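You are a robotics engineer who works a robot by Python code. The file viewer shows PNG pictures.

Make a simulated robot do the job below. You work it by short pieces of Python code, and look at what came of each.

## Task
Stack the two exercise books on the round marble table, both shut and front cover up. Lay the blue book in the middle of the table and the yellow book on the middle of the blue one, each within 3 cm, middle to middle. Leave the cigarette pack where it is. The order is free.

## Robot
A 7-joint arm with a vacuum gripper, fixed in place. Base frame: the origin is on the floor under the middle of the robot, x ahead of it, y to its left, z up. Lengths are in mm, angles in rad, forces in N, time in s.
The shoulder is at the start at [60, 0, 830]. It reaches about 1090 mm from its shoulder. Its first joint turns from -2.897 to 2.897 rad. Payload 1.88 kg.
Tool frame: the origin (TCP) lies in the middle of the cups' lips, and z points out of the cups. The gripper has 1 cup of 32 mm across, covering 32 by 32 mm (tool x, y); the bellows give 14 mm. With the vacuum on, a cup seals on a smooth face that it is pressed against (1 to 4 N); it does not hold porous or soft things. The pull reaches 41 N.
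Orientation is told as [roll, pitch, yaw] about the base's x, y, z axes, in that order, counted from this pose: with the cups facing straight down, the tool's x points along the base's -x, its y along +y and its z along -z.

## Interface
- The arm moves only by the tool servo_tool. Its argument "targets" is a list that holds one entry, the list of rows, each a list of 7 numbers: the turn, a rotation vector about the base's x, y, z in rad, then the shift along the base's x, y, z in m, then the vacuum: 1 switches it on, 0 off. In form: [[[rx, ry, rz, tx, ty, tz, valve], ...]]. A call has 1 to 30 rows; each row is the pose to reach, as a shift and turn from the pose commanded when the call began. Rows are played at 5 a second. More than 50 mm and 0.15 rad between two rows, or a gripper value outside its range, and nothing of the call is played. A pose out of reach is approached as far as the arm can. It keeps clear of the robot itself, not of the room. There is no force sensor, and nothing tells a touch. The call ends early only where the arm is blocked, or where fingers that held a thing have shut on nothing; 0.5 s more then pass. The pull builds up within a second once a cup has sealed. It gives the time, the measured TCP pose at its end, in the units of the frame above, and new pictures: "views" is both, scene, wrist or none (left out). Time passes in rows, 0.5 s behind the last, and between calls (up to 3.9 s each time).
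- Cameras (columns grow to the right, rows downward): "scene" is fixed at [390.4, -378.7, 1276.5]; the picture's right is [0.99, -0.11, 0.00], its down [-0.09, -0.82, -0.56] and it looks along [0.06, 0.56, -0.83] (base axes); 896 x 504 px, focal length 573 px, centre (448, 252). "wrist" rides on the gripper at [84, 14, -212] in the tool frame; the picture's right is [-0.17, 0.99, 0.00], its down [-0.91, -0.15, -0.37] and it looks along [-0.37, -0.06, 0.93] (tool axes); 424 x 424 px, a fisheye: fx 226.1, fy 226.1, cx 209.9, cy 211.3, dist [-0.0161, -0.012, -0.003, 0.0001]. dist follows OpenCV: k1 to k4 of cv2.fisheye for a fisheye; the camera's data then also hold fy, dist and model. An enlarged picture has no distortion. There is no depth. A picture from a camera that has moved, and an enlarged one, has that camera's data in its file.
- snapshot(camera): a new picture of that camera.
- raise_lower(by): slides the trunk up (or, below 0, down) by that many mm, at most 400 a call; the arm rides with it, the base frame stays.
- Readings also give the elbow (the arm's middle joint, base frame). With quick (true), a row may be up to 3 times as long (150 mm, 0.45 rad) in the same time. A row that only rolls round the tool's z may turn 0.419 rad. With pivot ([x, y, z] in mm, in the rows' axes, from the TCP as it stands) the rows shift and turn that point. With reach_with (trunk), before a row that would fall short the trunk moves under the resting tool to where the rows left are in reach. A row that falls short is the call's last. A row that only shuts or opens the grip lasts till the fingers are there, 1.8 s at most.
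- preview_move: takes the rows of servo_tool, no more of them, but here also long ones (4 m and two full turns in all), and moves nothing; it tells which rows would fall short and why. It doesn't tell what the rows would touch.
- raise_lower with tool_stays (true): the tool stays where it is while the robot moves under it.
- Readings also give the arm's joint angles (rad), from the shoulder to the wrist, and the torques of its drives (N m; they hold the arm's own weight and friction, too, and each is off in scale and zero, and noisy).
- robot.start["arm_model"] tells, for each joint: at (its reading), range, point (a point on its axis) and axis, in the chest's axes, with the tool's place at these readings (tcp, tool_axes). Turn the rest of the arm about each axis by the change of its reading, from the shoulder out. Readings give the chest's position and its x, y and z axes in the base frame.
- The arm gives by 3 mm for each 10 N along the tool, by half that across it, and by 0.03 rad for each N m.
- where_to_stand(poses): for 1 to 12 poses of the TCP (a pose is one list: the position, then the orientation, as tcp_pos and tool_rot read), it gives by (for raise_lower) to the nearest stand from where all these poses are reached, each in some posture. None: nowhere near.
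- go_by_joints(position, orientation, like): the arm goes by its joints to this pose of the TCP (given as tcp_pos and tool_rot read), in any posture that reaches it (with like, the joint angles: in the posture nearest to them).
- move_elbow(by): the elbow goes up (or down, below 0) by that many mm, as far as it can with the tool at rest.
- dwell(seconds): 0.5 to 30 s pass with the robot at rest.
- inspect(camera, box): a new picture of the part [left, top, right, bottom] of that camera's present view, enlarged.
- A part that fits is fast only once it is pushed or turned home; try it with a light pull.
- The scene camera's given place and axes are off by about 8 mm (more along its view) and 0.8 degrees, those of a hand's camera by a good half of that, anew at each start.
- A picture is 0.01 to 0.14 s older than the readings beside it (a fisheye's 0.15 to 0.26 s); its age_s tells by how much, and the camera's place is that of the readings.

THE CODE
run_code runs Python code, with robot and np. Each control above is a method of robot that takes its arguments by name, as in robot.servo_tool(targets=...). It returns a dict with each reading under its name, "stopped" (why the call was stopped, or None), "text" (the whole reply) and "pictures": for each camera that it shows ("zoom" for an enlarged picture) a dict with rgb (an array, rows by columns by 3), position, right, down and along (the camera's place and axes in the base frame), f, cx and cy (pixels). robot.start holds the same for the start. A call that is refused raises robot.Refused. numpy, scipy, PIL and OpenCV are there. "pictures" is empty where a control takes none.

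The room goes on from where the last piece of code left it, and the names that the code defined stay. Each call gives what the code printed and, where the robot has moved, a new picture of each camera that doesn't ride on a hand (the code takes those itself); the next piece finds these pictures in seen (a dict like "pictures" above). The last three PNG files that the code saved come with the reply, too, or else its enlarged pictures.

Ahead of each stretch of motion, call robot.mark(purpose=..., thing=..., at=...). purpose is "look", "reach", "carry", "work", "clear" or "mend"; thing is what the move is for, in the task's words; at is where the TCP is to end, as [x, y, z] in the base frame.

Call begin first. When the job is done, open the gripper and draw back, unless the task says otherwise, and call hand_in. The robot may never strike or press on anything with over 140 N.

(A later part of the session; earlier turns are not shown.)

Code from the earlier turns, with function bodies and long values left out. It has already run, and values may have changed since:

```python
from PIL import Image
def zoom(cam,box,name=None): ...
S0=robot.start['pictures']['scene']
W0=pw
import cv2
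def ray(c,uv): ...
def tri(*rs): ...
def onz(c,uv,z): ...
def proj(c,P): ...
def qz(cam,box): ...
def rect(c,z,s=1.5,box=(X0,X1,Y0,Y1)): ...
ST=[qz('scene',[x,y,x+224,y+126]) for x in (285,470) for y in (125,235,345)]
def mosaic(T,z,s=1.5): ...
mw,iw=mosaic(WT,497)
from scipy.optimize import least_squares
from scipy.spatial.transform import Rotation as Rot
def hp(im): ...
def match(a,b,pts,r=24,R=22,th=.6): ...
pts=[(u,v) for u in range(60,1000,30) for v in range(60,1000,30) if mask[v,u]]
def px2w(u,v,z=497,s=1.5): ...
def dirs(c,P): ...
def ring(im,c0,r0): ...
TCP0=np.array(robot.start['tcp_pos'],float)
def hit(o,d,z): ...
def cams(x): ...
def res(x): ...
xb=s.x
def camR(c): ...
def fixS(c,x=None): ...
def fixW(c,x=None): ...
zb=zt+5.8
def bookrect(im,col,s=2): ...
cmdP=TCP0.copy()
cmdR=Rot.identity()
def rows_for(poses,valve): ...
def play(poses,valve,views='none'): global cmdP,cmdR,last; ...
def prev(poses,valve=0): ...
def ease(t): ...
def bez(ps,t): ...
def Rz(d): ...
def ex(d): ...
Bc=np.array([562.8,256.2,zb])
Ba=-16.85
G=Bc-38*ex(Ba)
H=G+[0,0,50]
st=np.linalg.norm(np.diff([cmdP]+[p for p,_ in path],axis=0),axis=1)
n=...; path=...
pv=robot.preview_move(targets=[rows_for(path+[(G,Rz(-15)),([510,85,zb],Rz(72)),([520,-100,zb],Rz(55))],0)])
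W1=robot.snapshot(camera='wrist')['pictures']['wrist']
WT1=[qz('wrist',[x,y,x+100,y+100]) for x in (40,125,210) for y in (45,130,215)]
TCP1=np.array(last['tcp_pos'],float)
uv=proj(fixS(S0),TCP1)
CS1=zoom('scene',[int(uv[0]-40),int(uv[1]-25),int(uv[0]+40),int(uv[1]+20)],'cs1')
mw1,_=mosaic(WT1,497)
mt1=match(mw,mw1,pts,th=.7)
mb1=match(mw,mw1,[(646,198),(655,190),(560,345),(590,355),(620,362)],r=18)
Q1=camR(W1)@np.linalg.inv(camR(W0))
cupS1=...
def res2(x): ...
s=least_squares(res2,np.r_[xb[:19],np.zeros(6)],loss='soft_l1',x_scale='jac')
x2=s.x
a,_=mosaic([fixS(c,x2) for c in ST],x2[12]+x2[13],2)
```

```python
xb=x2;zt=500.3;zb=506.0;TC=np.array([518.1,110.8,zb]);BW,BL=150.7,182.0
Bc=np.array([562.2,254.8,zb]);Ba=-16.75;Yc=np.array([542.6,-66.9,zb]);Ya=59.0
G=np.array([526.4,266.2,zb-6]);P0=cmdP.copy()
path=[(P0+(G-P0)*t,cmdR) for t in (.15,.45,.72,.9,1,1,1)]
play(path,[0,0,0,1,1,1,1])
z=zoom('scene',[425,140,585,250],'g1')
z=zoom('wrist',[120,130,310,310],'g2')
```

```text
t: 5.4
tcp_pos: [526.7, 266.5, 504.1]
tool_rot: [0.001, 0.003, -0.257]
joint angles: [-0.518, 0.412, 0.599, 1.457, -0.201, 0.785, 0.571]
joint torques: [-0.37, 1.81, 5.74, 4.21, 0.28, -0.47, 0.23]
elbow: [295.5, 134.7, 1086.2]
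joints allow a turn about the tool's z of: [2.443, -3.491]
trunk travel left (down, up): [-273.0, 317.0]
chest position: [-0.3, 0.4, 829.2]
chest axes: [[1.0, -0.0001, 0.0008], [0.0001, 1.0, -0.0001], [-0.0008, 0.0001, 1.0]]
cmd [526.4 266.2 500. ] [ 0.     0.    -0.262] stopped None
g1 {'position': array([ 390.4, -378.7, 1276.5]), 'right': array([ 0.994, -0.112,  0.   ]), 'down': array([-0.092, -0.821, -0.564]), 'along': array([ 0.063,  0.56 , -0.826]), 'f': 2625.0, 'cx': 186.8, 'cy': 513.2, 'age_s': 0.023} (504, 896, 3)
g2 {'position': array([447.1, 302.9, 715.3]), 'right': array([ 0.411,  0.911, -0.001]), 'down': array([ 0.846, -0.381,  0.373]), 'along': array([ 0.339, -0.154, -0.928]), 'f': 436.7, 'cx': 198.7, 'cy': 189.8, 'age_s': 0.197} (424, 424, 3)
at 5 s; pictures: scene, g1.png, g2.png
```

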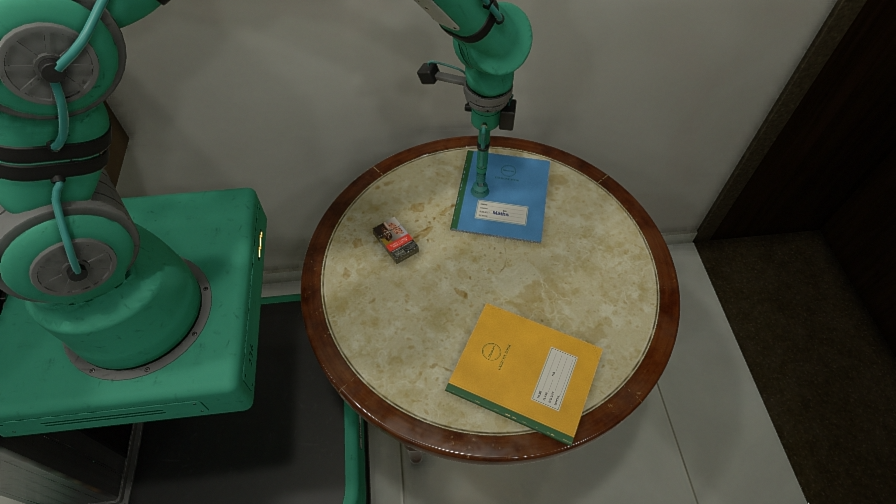

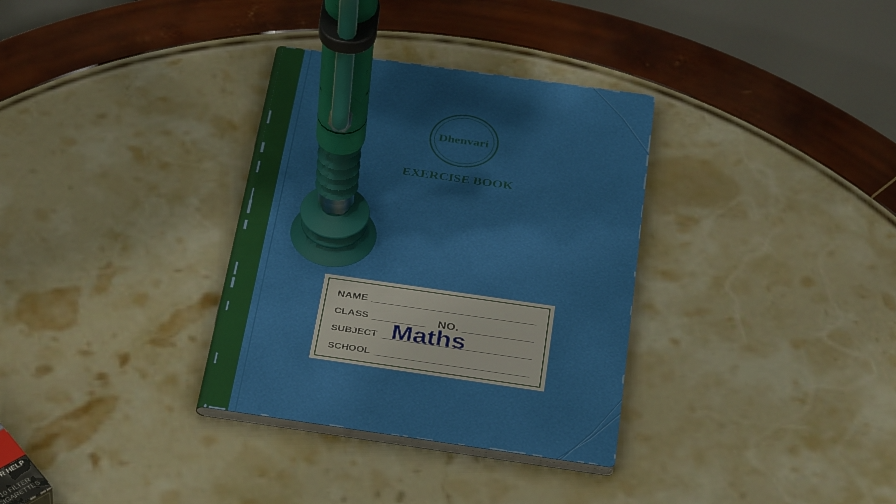

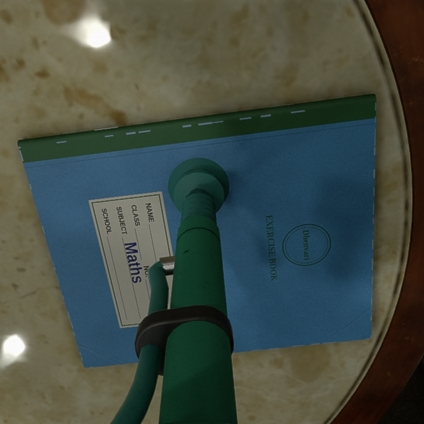

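```python
def corners(c,a): return np.array([c+sx*BW/2*ex(a)+sy*BL/2*ex(a+90) for sx,sy in((-1,1),(1,1),(1,-1),(-1,-1))])
def pdist(A,B):
    A=np.float32(A)[:,:2].copy();B=np.float32(B)[:,:2].copy()
    return min([-cv2.pointPolygonTest(B,tuple(map(float,p)),True) for p in A]+[-cv2.pointPolygonTest(A,tuple(map(float,p)),True) for p in B])
PACK=np.array([[333,203],[373,224],[409,155],[370,133]])
GB=np.array([526.4,266.2,505.0])   # commanded grip point with the book at rest
gB=Rz(-Ba).apply(GB-Bc);RB0=cmdR
Af=68.0;Bf=TC+12.5*ex(Af)
def bluepose(s):
    c=bez([Bc,Bc+[-3,-35,0],Bf+60*ex(Af),Bf],s);a=Ba+(Af-Ba)*ease(min(1,s/.9))
    return c,a
for s_ in np.linspace(0,1,11):
    c,a=bluepose(s_);K=corners(c,a);print(round(s_,1),c[:2],round(a),round(pdist(K,PACK)),round(pdist(K,corners(Yc,Ya)),1),np.linalg.norm(K-TC,axis=1).max().round())
def toolB(s,tilt,lift):
    c,a=bluepose(s);piv=c+BW/2*ex(a)-[0,0,5.7];T=Rot.from_rotvec(np.radians(tilt)*ex(a+90))
    return piv+T.apply(c+Rz(a).apply(gB)-piv)+[0,0,lift],T*Rz(a-Ba)*RB0
path=[toolB(0,1,1)]+[toolB(.25*ease(t),1+2*min(1,t*1.5),1+4*min(1,t*1.5)) for t in np.arange(1,6)/5]
print(np.array([p for p,_ in path]))
robot.mark(purpose='carry',thing='blue book',at=[float(v) for v in toolB(1,0,0)[0]])
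play(path,1)
z=zoom('scene',[425,150,585,265],'g1')
zw=zoom('wrist',[120,130,310,310],'g2')
```

```text
0.0 [562.2 254.8] -17 65 127.3 253.0
0.1 [560.974 244.09 ] -14 60 116.5 246.0
0.2 [559.106 232.93 ] -6 66 102.2 240.0
0.3 [556.611 221.279] 5 78 80.1 233.0
0.4 [553.502 209.093] 19 79 54.8 223.0
0.5 [549.795 196.332] 33 61 46.1 208.0
0.6 [545.503 182.951] 46 34 46.5 190.0
0.7 [540.642 168.909] 57 14 47.8 171.0
0.8 [535.225 154.163] 65 24 37.5 154.0
0.9 [529.267 138.671] 68 27 21.6 139.0
1.0 [522.783 122.39 ] 68 27 4.1 126.0
[[526.495 266.171 507.97 ]
 [526.271 263.276 510.351]
 [525.187 255.303 512.731]
 [523.298 243.958 515.11 ]
 [521.51  233.12  515.903]
 [520.782 228.263 515.903]]
t: 7.7
tcp_pos: [521.1, 229.7, 519.0]
tool_rot: [0.002, 0.05, 0.016]
joint angles: [-0.447, 0.375, 0.579, 1.508, -0.185, 0.843, 0.183]
joint torques: [-0.61, -0.32, 3.85, 4.31, 0.1, -0.11, 0.22]
elbow: [292.0, 109.1, 1096.3]
joints allow a turn about the tool's z of: [2.793, -3.142]
trunk travel left (down, up): [-273.0, 317.0]
chest position: [-0.0, 0.6, 829.2]
chest axes: [[1.0, 0.0, 0.0005], [0.0, 1.0, -0.0003], [-0.0005, 0.0003, 1.0]]
cmd [520.782 228.263 515.903] [0.002 0.052 0.017] stopped None
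g1 {'position': array([ 390.4, -378.7, 1276.5]), 'right': array([ 0.994, -0.112,  0.   ]), 'down': array([-0.092, -0.821, -0.564]), 'along': array([ 0.063,  0.56 , -0.826]), 'f': 2510.9, 'cx': 198.2, 'cy': 447.0, 'age_s': 0.016} (504, 896, 3)
g2 {'position': array([446.1, 241.6, 733.3]), 'right': array([ 0.15 ,  0.989, -0.006]), 'down': array([ 0.934, -0.14 ,  0.328]), 'along': array([ 0.323, -0.054, -0.945]), 'f': 436.7, 'cx': 198.7, 'cy': 189.8, 'age_s': 0.191} (424, 424, 3)
at 8 s; pictures: scene, g1.png, g2.png
```

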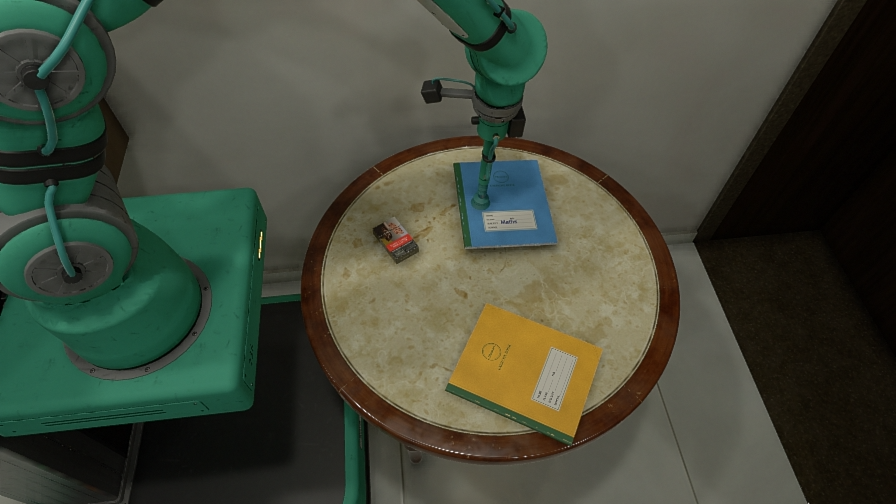

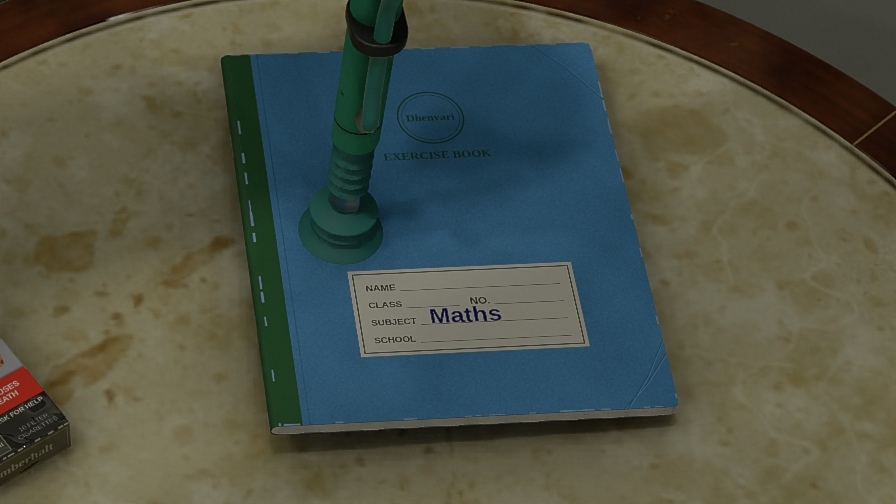

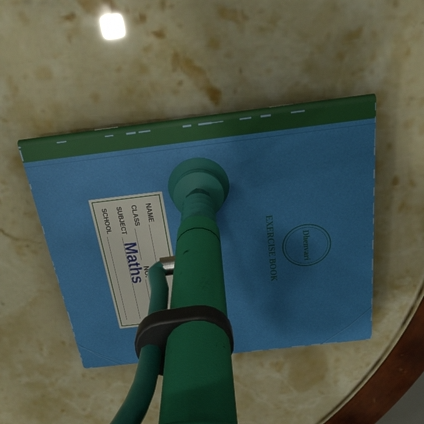

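```python
z=zoom('scene',[455,215,575,270],'g1')
for nm,uv in (('bf',(678,406)),('bs',(273,427)),('tf',(589,43))):
    c=qz('scene',[425,150,585,265]);print(nm,tri(ray(fixS(c),uv),ray(fixW(zw),{'bf':(83,367),'bs':(17,140),'tf':(371,339)}[nm])))
```

```text
g1 {'position': array([ 390.4, -378.7, 1276.5]), 'right': array([ 0.994, -0.112,  0.   ]), 'down': array([-0.092, -0.821, -0.564]), 'along': array([ 0.063,  0.56 , -0.826]), 'f': 4277.8, 'cx': -52.3, 'cy': 322.9, 'age_s': 0.016} (504, 896, 3)
bf (array([632.744, 137.233, 513.464]), [np.float64(0.21169544176383842), np.float64(0.2116954417637426)])
bs (array([482.924, 140.176, 519.261]), [np.float64(0.13638270593215002), np.float64(0.13638270593218843)])
tf (array([635.875, 317.975, 514.758]), [np.float64(0.5169962975927198), np.float64(0.5169962975925415)])
at 8 s; pictures: g1.png
```

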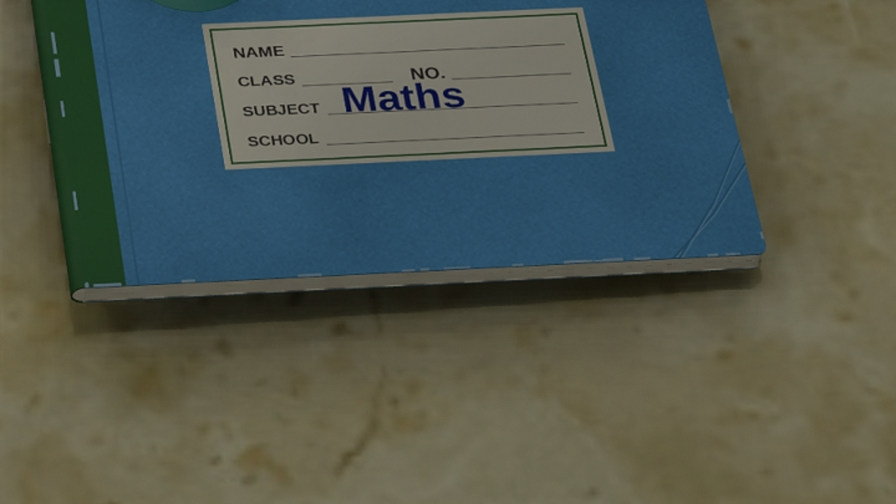

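```python
bluepose0=bluepose
def bluepose(s):
    c,a=bluepose0(s);u=max(0,(s-.25)/.75)
    return c+np.array([10,0,0])*np.sin(np.pi*u)**2,a
n=14;path=[]
for i in range(1,n+1):
    t=i/n;path.append(toolB(.25+.75*ease(t),3*(1-ease(t)),5+8*np.sin(np.pi*t*.9)))
path+=[toolB(1,0,2),toolB(1,0,-2),toolB(1,0,-3.5)]
Rs=[cmdR]+[r for _,r in path];print(max((b*a.inv()).magnitude() for a,b in zip(Rs,Rs[1:])))
print(min(pdist(corners(*bluepose(s_)),PACK) for s_ in np.linspace(.25,1,60)))
if max((b*a.inv()).magnitude() for a,b in zip(Rs,Rs[1:]))>.148:
    n=21;path=[toolB(.25+.75*ease(i/n),3*(1-ease(i/n)),5+8*np.sin(np.pi*i/n*.9)) for i in range(1,n+1)]+path[-3:]
play(path,1)
z=zoom('scene',[400,205,600,335],'g1')
def scenemos(z,s=2):
    return mosaic([fixS(qz('scene',[x,y,x+224,y+126])) for x in (285,470) for y in (125,235,345)],z,s)[0]
a=scenemos(zb)
for col in 'by': print(col,*bookrect(a,col))
zw=zoom('wrist',[120,130,310,310],'g2')
```

```text
0.1852722465047989
23.19431760491492
t: 12.9
tcp_pos: [506.4, 88.4, 504.4]
tool_rot: [-0.002, -0.003, 1.216]
joint angles: [-0.194, 0.248, 0.628, 1.73, -0.157, 0.62, -1.18]
joint torques: [-0.11, 0.08, 3.84, 3.25, -0.01, -0.04, 0.26]
elbow: [280.8, 44.4, 1119.7]
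joints allow a turn about the tool's z of: [4.189, -1.745]
trunk travel left (down, up): [-273.0, 317.0]
chest position: [-0.1, 0.6, 829.2]
chest axes: [[1.0, 0.0, 0.0006], [0.0, 1.0, -0.0003], [-0.0006, 0.0003, 1.0]]
cmd [508.155  87.783 501.5  ] [0.    0.    1.217] stopped None
g1 {'position': array([ 390.4, -378.7, 1276.5]), 'right': array([ 0.994, -0.112,  0.   ]), 'down': array([-0.092, -0.821, -0.564]), 'along': array([ 0.063,  0.56 , -0.826]), 'f': 2221.2, 'cx': 246.4, 'cy': 182.2, 'age_s': 0.023} (504, 896, 3)
b ((554.17578125, 234.96762084960938), (403.81231689453125, 194.78482055664062), 73.28422546386719) [[402.826  69.606]
 [589.38   13.581]
 [705.526 400.329]
 [518.972 456.354]]
y ((503.9429931640625, -28.895767211914062), (178.18338012695312, 287.64215087890625), 59.08256149291992) [[ 334.782  -31.433]
 [ 581.553 -179.224]
 [ 673.104  -26.359]
 [ 426.333  121.432]]
g2 {'position': array([464. ,  14.3, 714.3]), 'right': array([-0.866,  0.5  , -0.002]), 'down': array([0.463, 0.802, 0.377]), 'along': array([ 0.19 ,  0.326, -0.926]), 'f': 436.7, 'cx': 198.7, 'cy': 189.8, 'age_s': 0.197} (424, 424, 3)
at 13 s; pictures: scene, g1.png, g2.png
```

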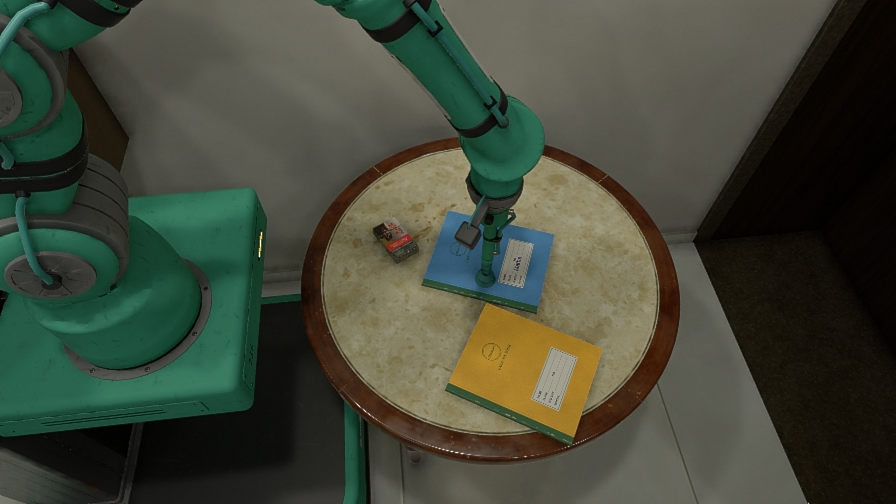

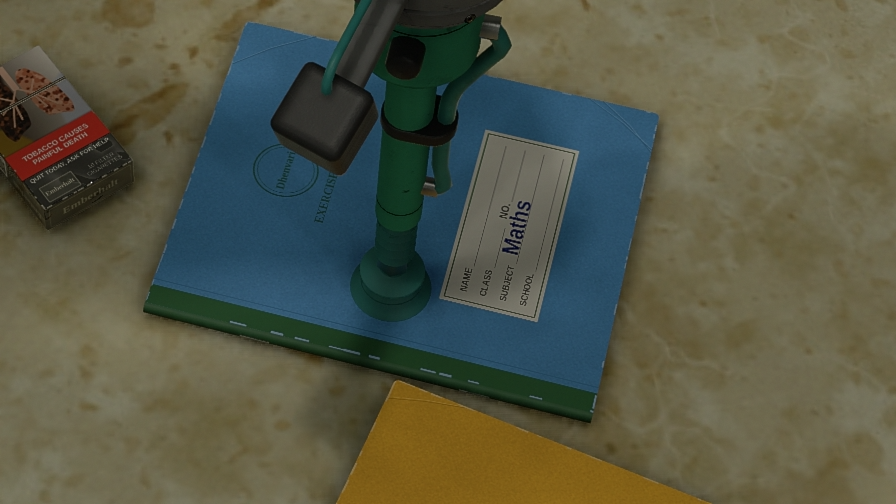

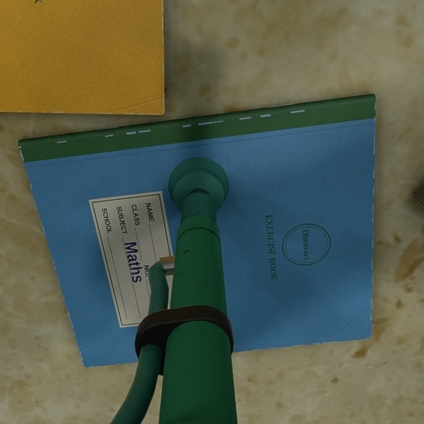

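```python
K=np.array([onz(fixS(z),uv,zb) for uv in[(144,308),(246,22),(660,113),(591,417)]]);Bn=K.mean(0)
d=(K[1]-K[0])+(K[2]-K[3]);An=np.degrees(np.arctan2(d[1],d[0]))
print(K,Bn,An,'off table middle',np.linalg.norm(Bn-TC))
assert np.linalg.norm(Bn-TC)<18
P0=cmdP.copy();GY=Yc-37.5*ex(Ya);GY[2]=500.5
robot.mark(purpose='clear',thing='blue book',at=[float(v) for v in P0+[0,0,25]])
play([(P0,cmdR)]*3+[(P0+[0,0,h],cmdR) for h in (5,14,25)],0)
z=zoom('scene',[400,205,600,335],'g1')
```

```text
[[408.539  87.578 506.   ]
 [465.151 227.17  506.   ]
 [634.03  159.337 506.   ]
 [576.205  19.683 506.   ]] [520.982 123.442 506.   ] 67.71575632362568 off table middle 12.966062065968908
t: 15.0
tcp_pos: [506.7, 89.8, 525.7]
tool_rot: [-0.002, -0.003, 1.215]
joint angles: [-0.195, 0.206, 0.604, 1.751, -0.173, 0.67, -1.19]
joint torques: [0.63, -17.54, -15.12, -6.82, -0.05, -0.02, 0.23]
elbow: [269.7, 40.9, 1131.2]
joints allow a turn about the tool's z of: [4.189, -1.745]
trunk travel left (down, up): [-273.0, 317.0]
chest position: [0.5, 1.8, 829.6]
chest axes: [[1.0, 0.0, -0.0005], [0.0, 1.0, -0.0005], [0.0005, 0.0005, 1.0]]
cmd [508.155  87.783 526.5  ] [0.    0.    1.217] stopped None
g1 {'position': array([ 390.4, -378.7, 1276.5]), 'right': array([ 0.994, -0.112,  0.   ]), 'down': array([-0.092, -0.821, -0.564]), 'along': array([ 0.063,  0.56 , -0.826]), 'f': 2221.2, 'cx': 246.4, 'cy': 182.2, 'age_s': 0.032} (504, 896, 3)
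at 15 s; pictures: scene, g1.png
```

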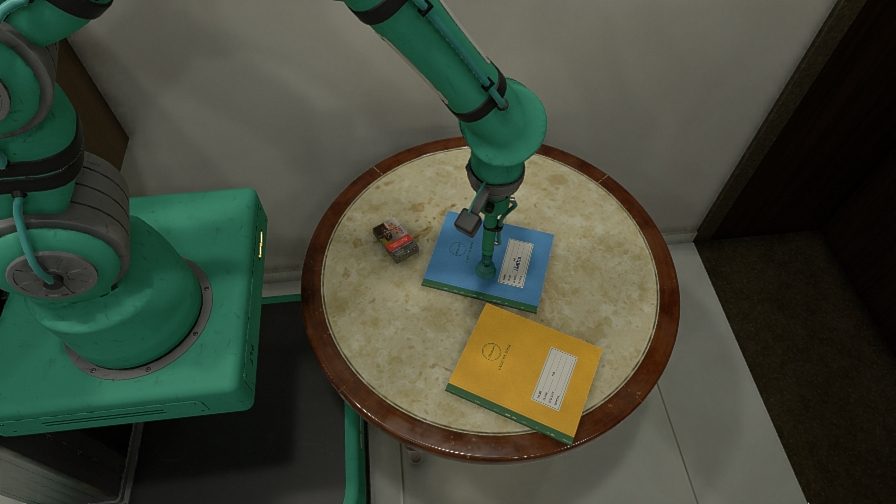

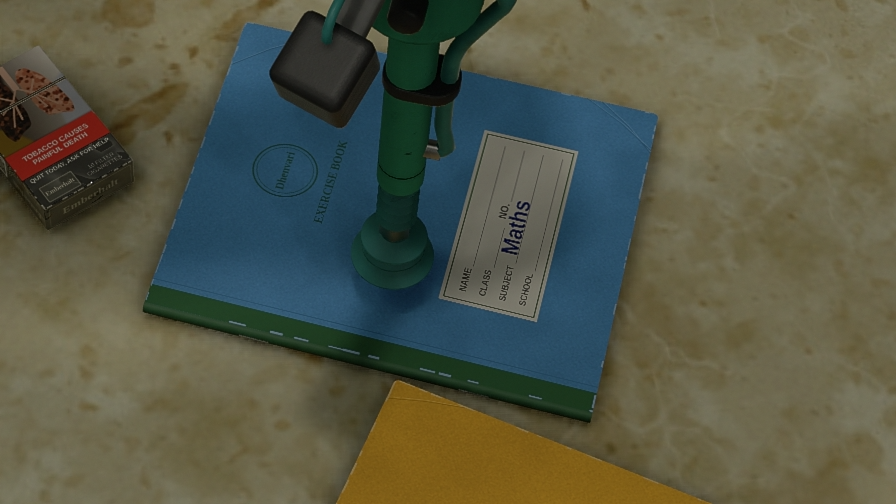

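```python
P0=cmdP.copy();GY[2]=500.0;H=GY+[0,0,12]
n=10
path=[(bez([P0,P0+[3,-40,25],H+[0,5,50],H],ease(i/n)*.9+.1*i/n),cmdR) for i in range(1,n+1)]+[(GY+[0,0,5],cmdR)]+[(GY,cmdR)]*3
robot.mark(purpose='reach',thing='yellow book',at=[float(v) for v in GY+[0,0,5]])
play(path,[0]*n+[1]*4)
TY=np.array(last['tcp_pos']);RY0=cmdR
z=zoom('scene',[420,290,640,460],'g0')
gY=Rz(-Ya).apply(TY-Yc);GF=Bn+Rz(An).apply(gY);GF[2]=507.3
robot.mark(purpose='carry',thing='yellow book',at=[float(v) for v in GF+[0,0,3]])
play([(GY+[0,0,h],cmdR) for h in (5,12,19,23)],1)
z=zoom('scene',[420,290,640,460],'g1')
zw=zoom('wrist',[110,120,320,320],'g2')
```

```text
t: 18.0
tcp_pos: [522.6, -99.1, 503.2]
tool_rot: [0.0, -0.003, 1.216]
joint angles: [0.213, 0.298, 0.599, 1.688, -0.162, 0.646, -1.597]
joint torques: [-0.3, 1.42, 5.25, 3.97, 0.04, -0.28, 0.25]
elbow: [291.4, -53.4, 1113.8]
joints allow a turn about the tool's z of: [4.538, -1.396]
trunk travel left (down, up): [-273.0, 317.0]
chest position: [-0.1, 0.3, 829.5]
chest axes: [[1.0, 0.0, 0.0008], [0.0, 1.0, -0.0004], [-0.0008, 0.0004, 1.0]]
cmd [523.286 -99.044 500.   ] [0.    0.    1.217] stopped None
g0 {'position': array([ 390.4, -378.7, 1276.5]), 'right': array([ 0.994, -0.112,  0.   ]), 'down': array([-0.092, -0.821, -0.564]), 'along': array([ 0.063,  0.56 , -0.826]), 'f': 1698.5, 'cx': 204.9, 'cy': -112.7, 'age_s': 0.045} (504, 896, 3)
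t: 19.1
tcp_pos: [521.7, -98.0, 523.4]
tool_rot: [0.0, -0.003, 1.216]
joint angles: [0.213, 0.264, 0.578, 1.705, -0.175, 0.693, -1.609]
joint torques: [0.45, 0.34, 2.68, 2.7, 0.0, -0.01, 0.12]
elbow: [279.9, -47.4, 1126.9]
joints allow a turn about the tool's z of: [4.538, -1.396]
trunk travel left (down, up): [-273.0, 317.0]
chest position: [0.1, 0.3, 829.4]
chest axes: [[1.0, 0.0, 0.0006], [0.0, 1.0, -0.0004], [-0.0006, 0.0004, 1.0]]
cmd [523.286 -99.044 523.   ] [0.    0.    1.217] stopped None
g1 {'position': array([ 390.4, -378.7, 1276.5]), 'right': array([ 0.994, -0.112,  0.   ]), 'down': array([-0.092, -0.821, -0.564]), 'along': array([ 0.063,  0.56 , -0.826]), 'f': 1698.5, 'cx': 204.9, 'cy': -112.7, 'age_s': 0.016} (504, 896, 3)
g2 {'position': array([ 477.5, -172. ,  735.8]), 'right': array([-0.868,  0.498,  0.001]), 'down': array([0.461, 0.803, 0.377]), 'along': array([ 0.186,  0.328, -0.926]), 'f': 380.8, 'cx': 199.4, 'cy': 191.1, 'age_s': 0.191} (424, 424, 3)
at 19 s; pictures: scene, g0.png, g1.png, g2.png
```

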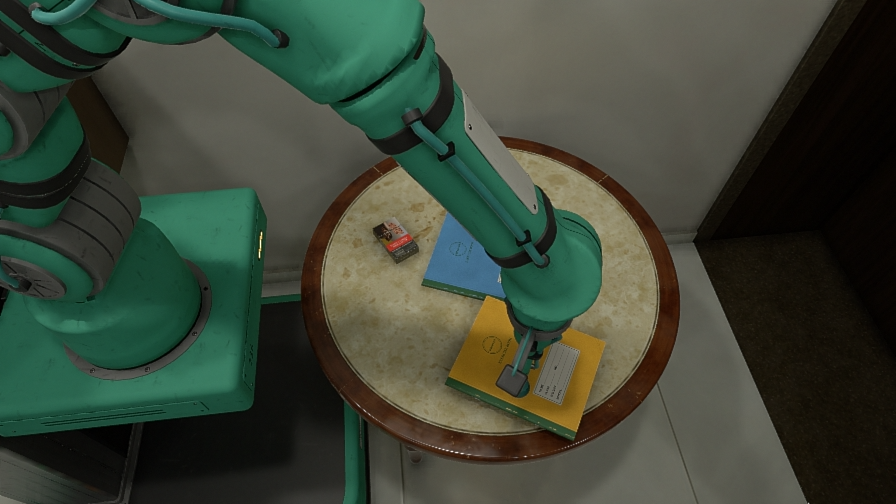

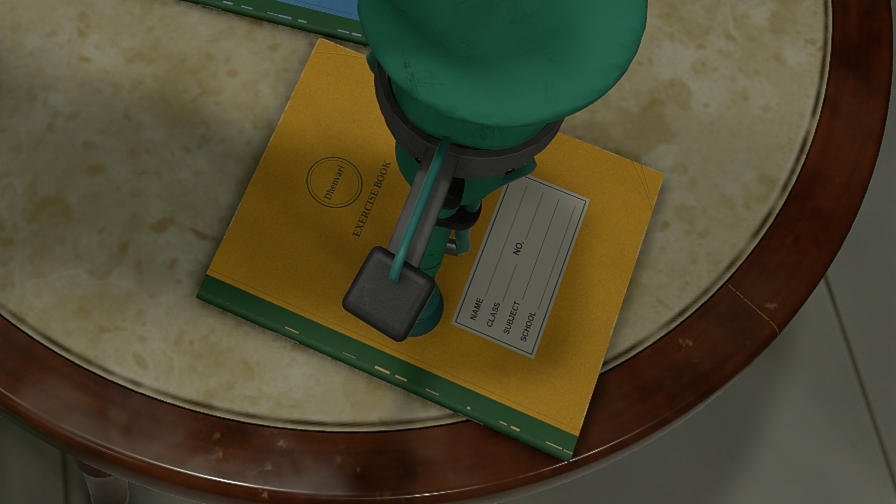

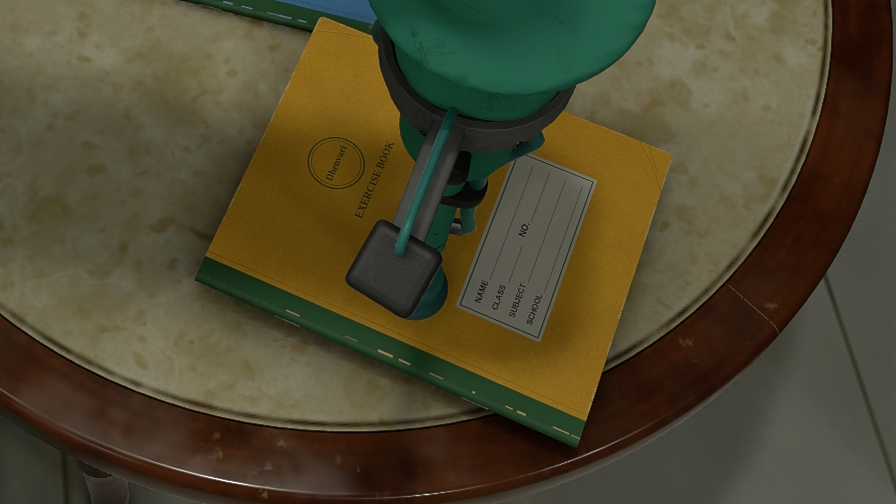

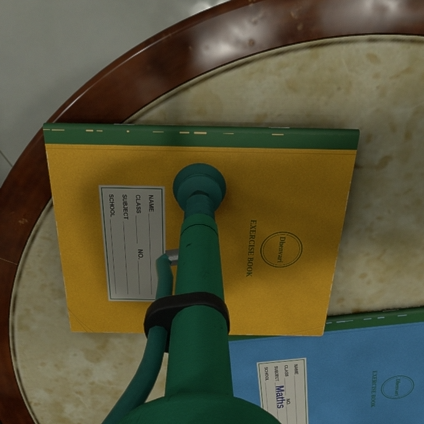

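```python
z=zoom('scene',[560,315,650,375],'g0')
z=zoom('wrist',[240,235,300,295],'g1')
z=zoom('wrist',[115,240,185,310],'g2')
```

```text
g0 {'position': array([ 390.4, -378.7, 1276.5]), 'right': array([ 0.994, -0.112,  0.   ]), 'down': array([-0.092, -0.821, -0.564]), 'along': array([ 0.063,  0.56 , -0.826]), 'f': 4812.5, 'cx': -870.8, 'cy': -529.2, 'age_s': 0.016} (504, 896, 3)
g1 {'position': array([ 477.5, -172. ,  735.8]), 'right': array([-0.868,  0.498,  0.001]), 'down': array([0.461, 0.803, 0.377]), 'along': array([ 0.186,  0.328, -0.926]), 'f': 1360.5, 'cx': -183.0, 'cy': -142.5, 'age_s': 0.191} (424, 424, 3)
g2 {'position': array([ 477.5, -172. ,  735.8]), 'right': array([-0.868,  0.498,  0.001]), 'down': array([0.461, 0.803, 0.377]), 'along': array([ 0.186,  0.328, -0.926]), 'f': 1128.0, 'cx': 548.1, 'cy': -145.1, 'age_s': 0.191} (424, 424, 3)
at 19 s; pictures: g0.png, g1.png, g2.png
```

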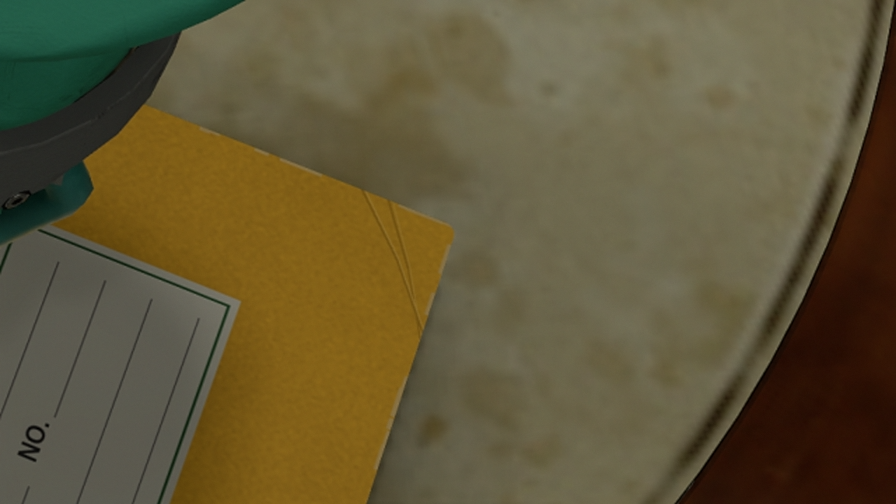

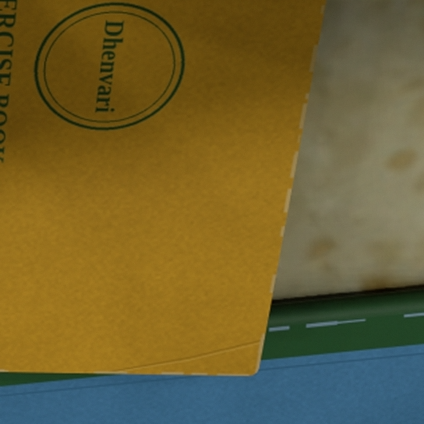

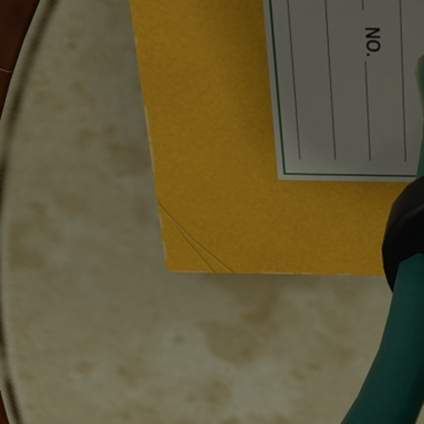

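```python
P0=cmdP.copy();GF=Bn+Rz(An).apply(gY)+[1.2,-.5,0];GF[2]=506.5;H=GF+[0,0,12]
n=12
path=[(bez([P0,P0+[0,30,18],H+[0,0,32],H],ease(i/n)*.92+.08*i/n),Rz((An-Ya)*ease(min(1,i/(n-2))))*RY0) for i in range(1,n+1)]
Rf=path[-1][1];path+=[(GF+[0,0,h],Rf) for h in (6,2,0)]
play(path,1)
z=zoom('scene',[400,205,600,335],'g1')
zw=zoom('wrist',[110,120,320,320],'g2')
```

```text
t: 22.4
tcp_pos: [506.0, 89.6, 509.5]
tool_rot: [-0.001, -0.002, 1.365]
joint angles: [-0.194, 0.237, 0.625, 1.738, -0.155, 0.628, -1.34]
joint torques: [-0.27, 0.63, 3.41, 2.7, 0.02, -0.13, 0.24]
elbow: [277.3, 44.9, 1122.7]
joints allow a turn about the tool's z of: [4.363, -1.571]
trunk travel left (down, up): [-273.0, 317.0]
chest position: [0.0, 0.3, 829.5]
chest axes: [[1.0, 0.0, 0.0007], [0.0, 1.0, -0.0003], [-0.0007, 0.0003, 1.0]]
cmd [507.292  88.083 506.5  ] [0.    0.    1.369] stopped None
g1 {'position': array([ 390.4, -378.7, 1276.5]), 'right': array([ 0.994, -0.112,  0.   ]), 'down': array([-0.092, -0.821, -0.564]), 'along': array([ 0.063,  0.56 , -0.826]), 'f': 2221.2, 'cx': 246.4, 'cy': 182.2, 'age_s': 0.047} (504, 896, 3)
g2 {'position': array([474.1,   8.8, 719.8]), 'right': array([-0.933,  0.361, -0.   ]), 'down': array([0.335, 0.864, 0.376]), 'along': array([ 0.136,  0.351, -0.926]), 'f': 380.8, 'cx': 199.4, 'cy': 191.1, 'age_s': 0.188} (424, 424, 3)
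at 22 s; pictures: scene, g1.png, g2.png
```

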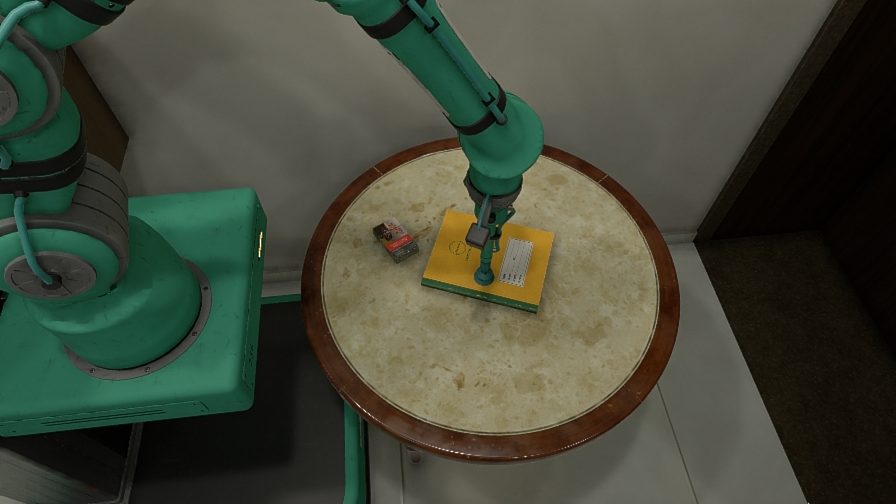

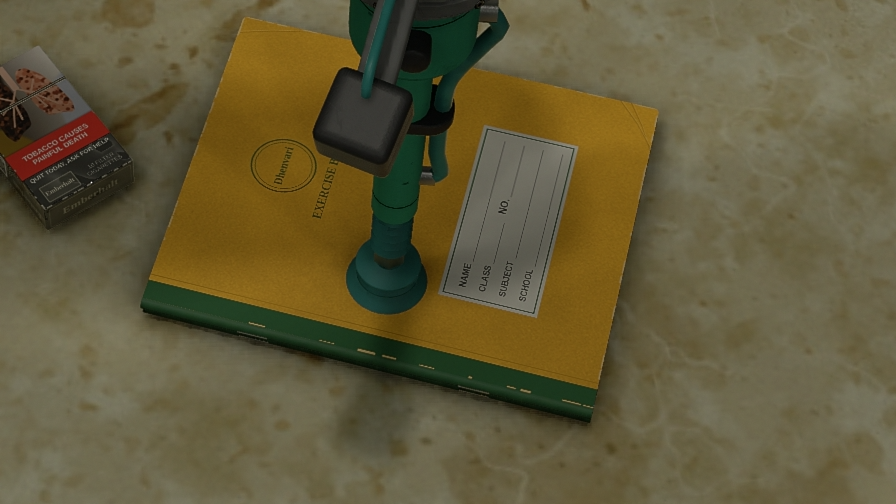

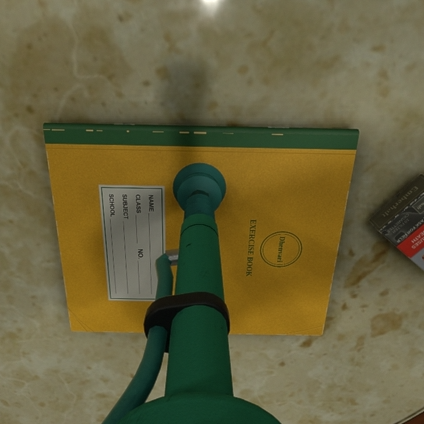

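```python
P0=cmdP.copy()
robot.mark(purpose='clear',thing='yellow book',at=[float(v) for v in P0+[0,0,180]])
play([(P0,cmdR)]*3+[(P0+[0,0,h],cmdR) for h in (5,16,40,78,118,152,173,180)],0)
z=zoom('scene',[400,205,600,335],'g1')
z2_=zoom('scene',[360,205,440,275],'g0')
Image.fromarray(scenemos(zb+5.7,1.5)).save('fin.png')
```

```text
t: 25.5
tcp_pos: [508.0, 88.8, 686.9]
tool_rot: [-0.003, -0.002, 1.365]
joint angles: [-0.194, 0.026, 0.412, 1.773, -0.29, 1.086, -1.468]
joint torques: [0.14, -14.09, -14.71, -9.35, -0.08, 0.04, 0.15]
elbow: [182.9, 24.2, 1191.1]
joints allow a turn about the tool's z of: [4.363, -1.396]
trunk travel left (down, up): [-273.0, 317.0]
chest position: [0.2, 0.6, 830.3]
chest axes: [[1.0, 0.0, -0.0004], [0.0, 1.0, -0.0005], [0.0004, 0.0005, 1.0]]
cmd [507.292  88.083 686.5  ] [0.    0.    1.369] stopped None
g1 {'position': array([ 390.4, -378.7, 1276.5]), 'right': array([ 0.994, -0.112,  0.   ]), 'down': array([-0.092, -0.821, -0.564]), 'along': array([ 0.063,  0.56 , -0.826]), 'f': 2221.2, 'cx': 246.4, 'cy': 182.2, 'age_s': 0.027} (504, 896, 3)
g0 {'position': array([ 390.4, -378.7, 1276.5]), 'right': array([ 0.994, -0.112,  0.   ]), 'down': array([-0.092, -0.821, -0.564]), 'along': array([ 0.063,  0.56 , -0.826]), 'f': 4125.0, 'cx': 793.6, 'cy': 338.4, 'age_s': 0.027} (504, 896, 3)
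at 25 s; pictures: scene, g1.png, g0.png, fin.png
```

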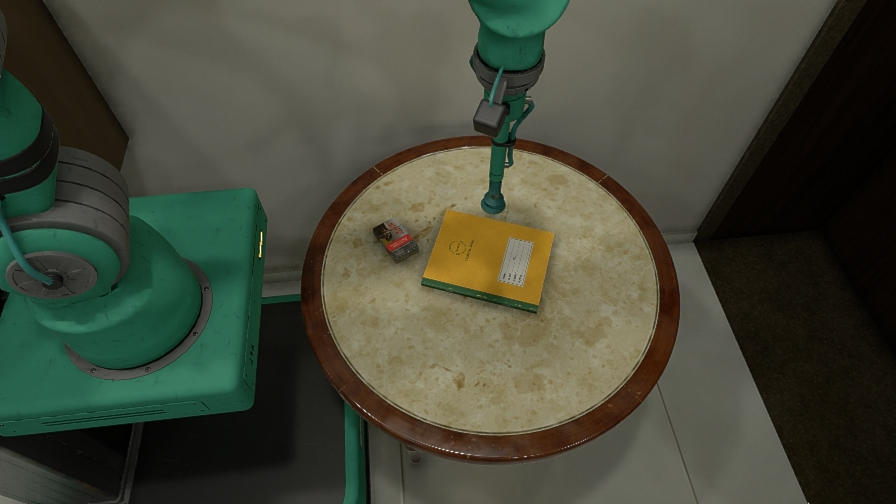

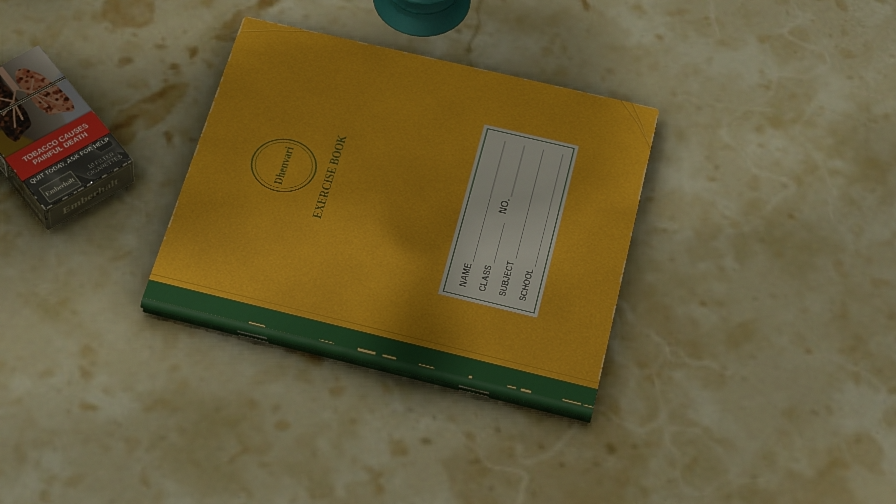

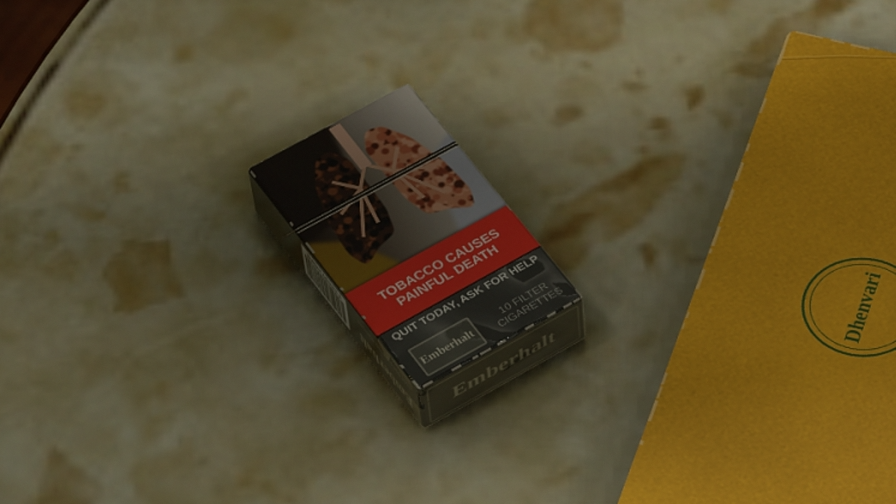

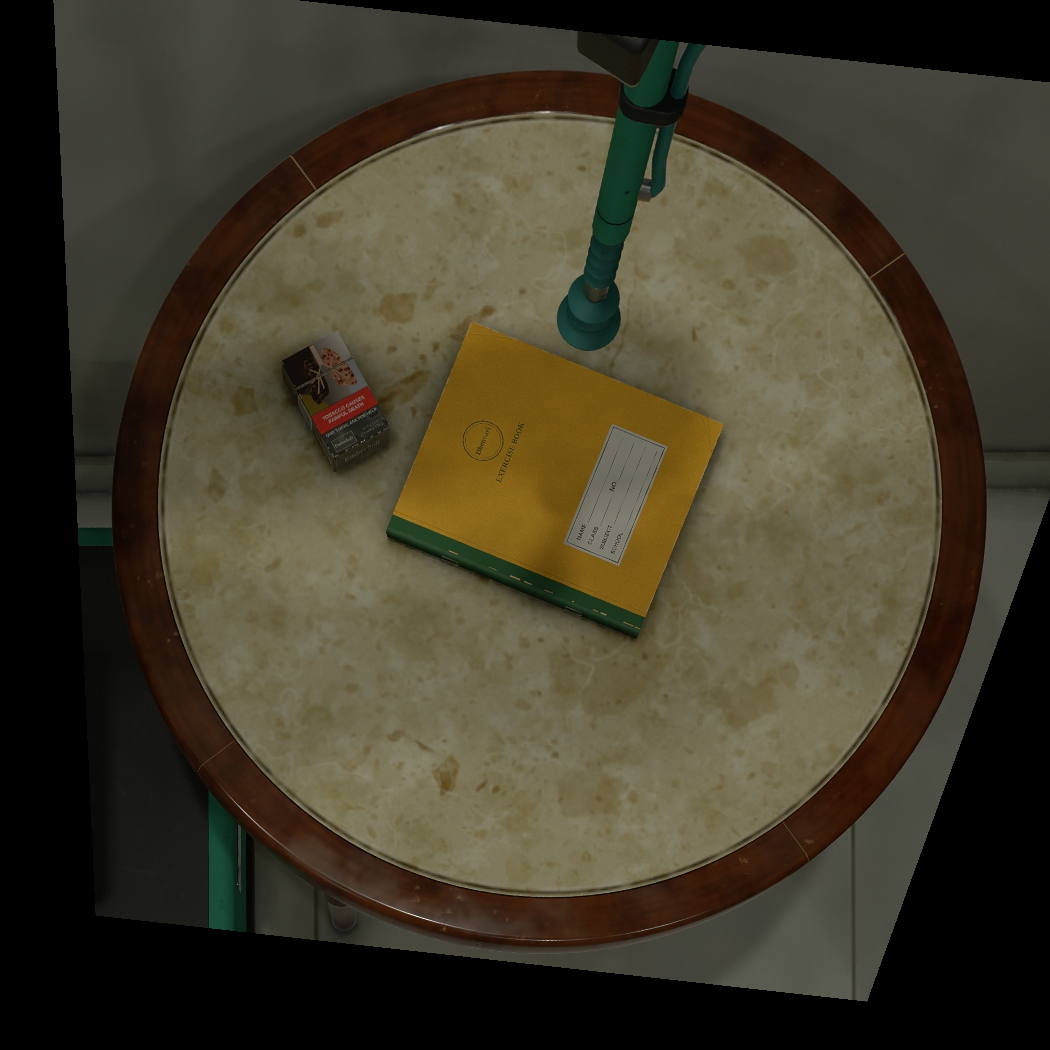

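Request:
hand_in()

```text
Handed in.
```

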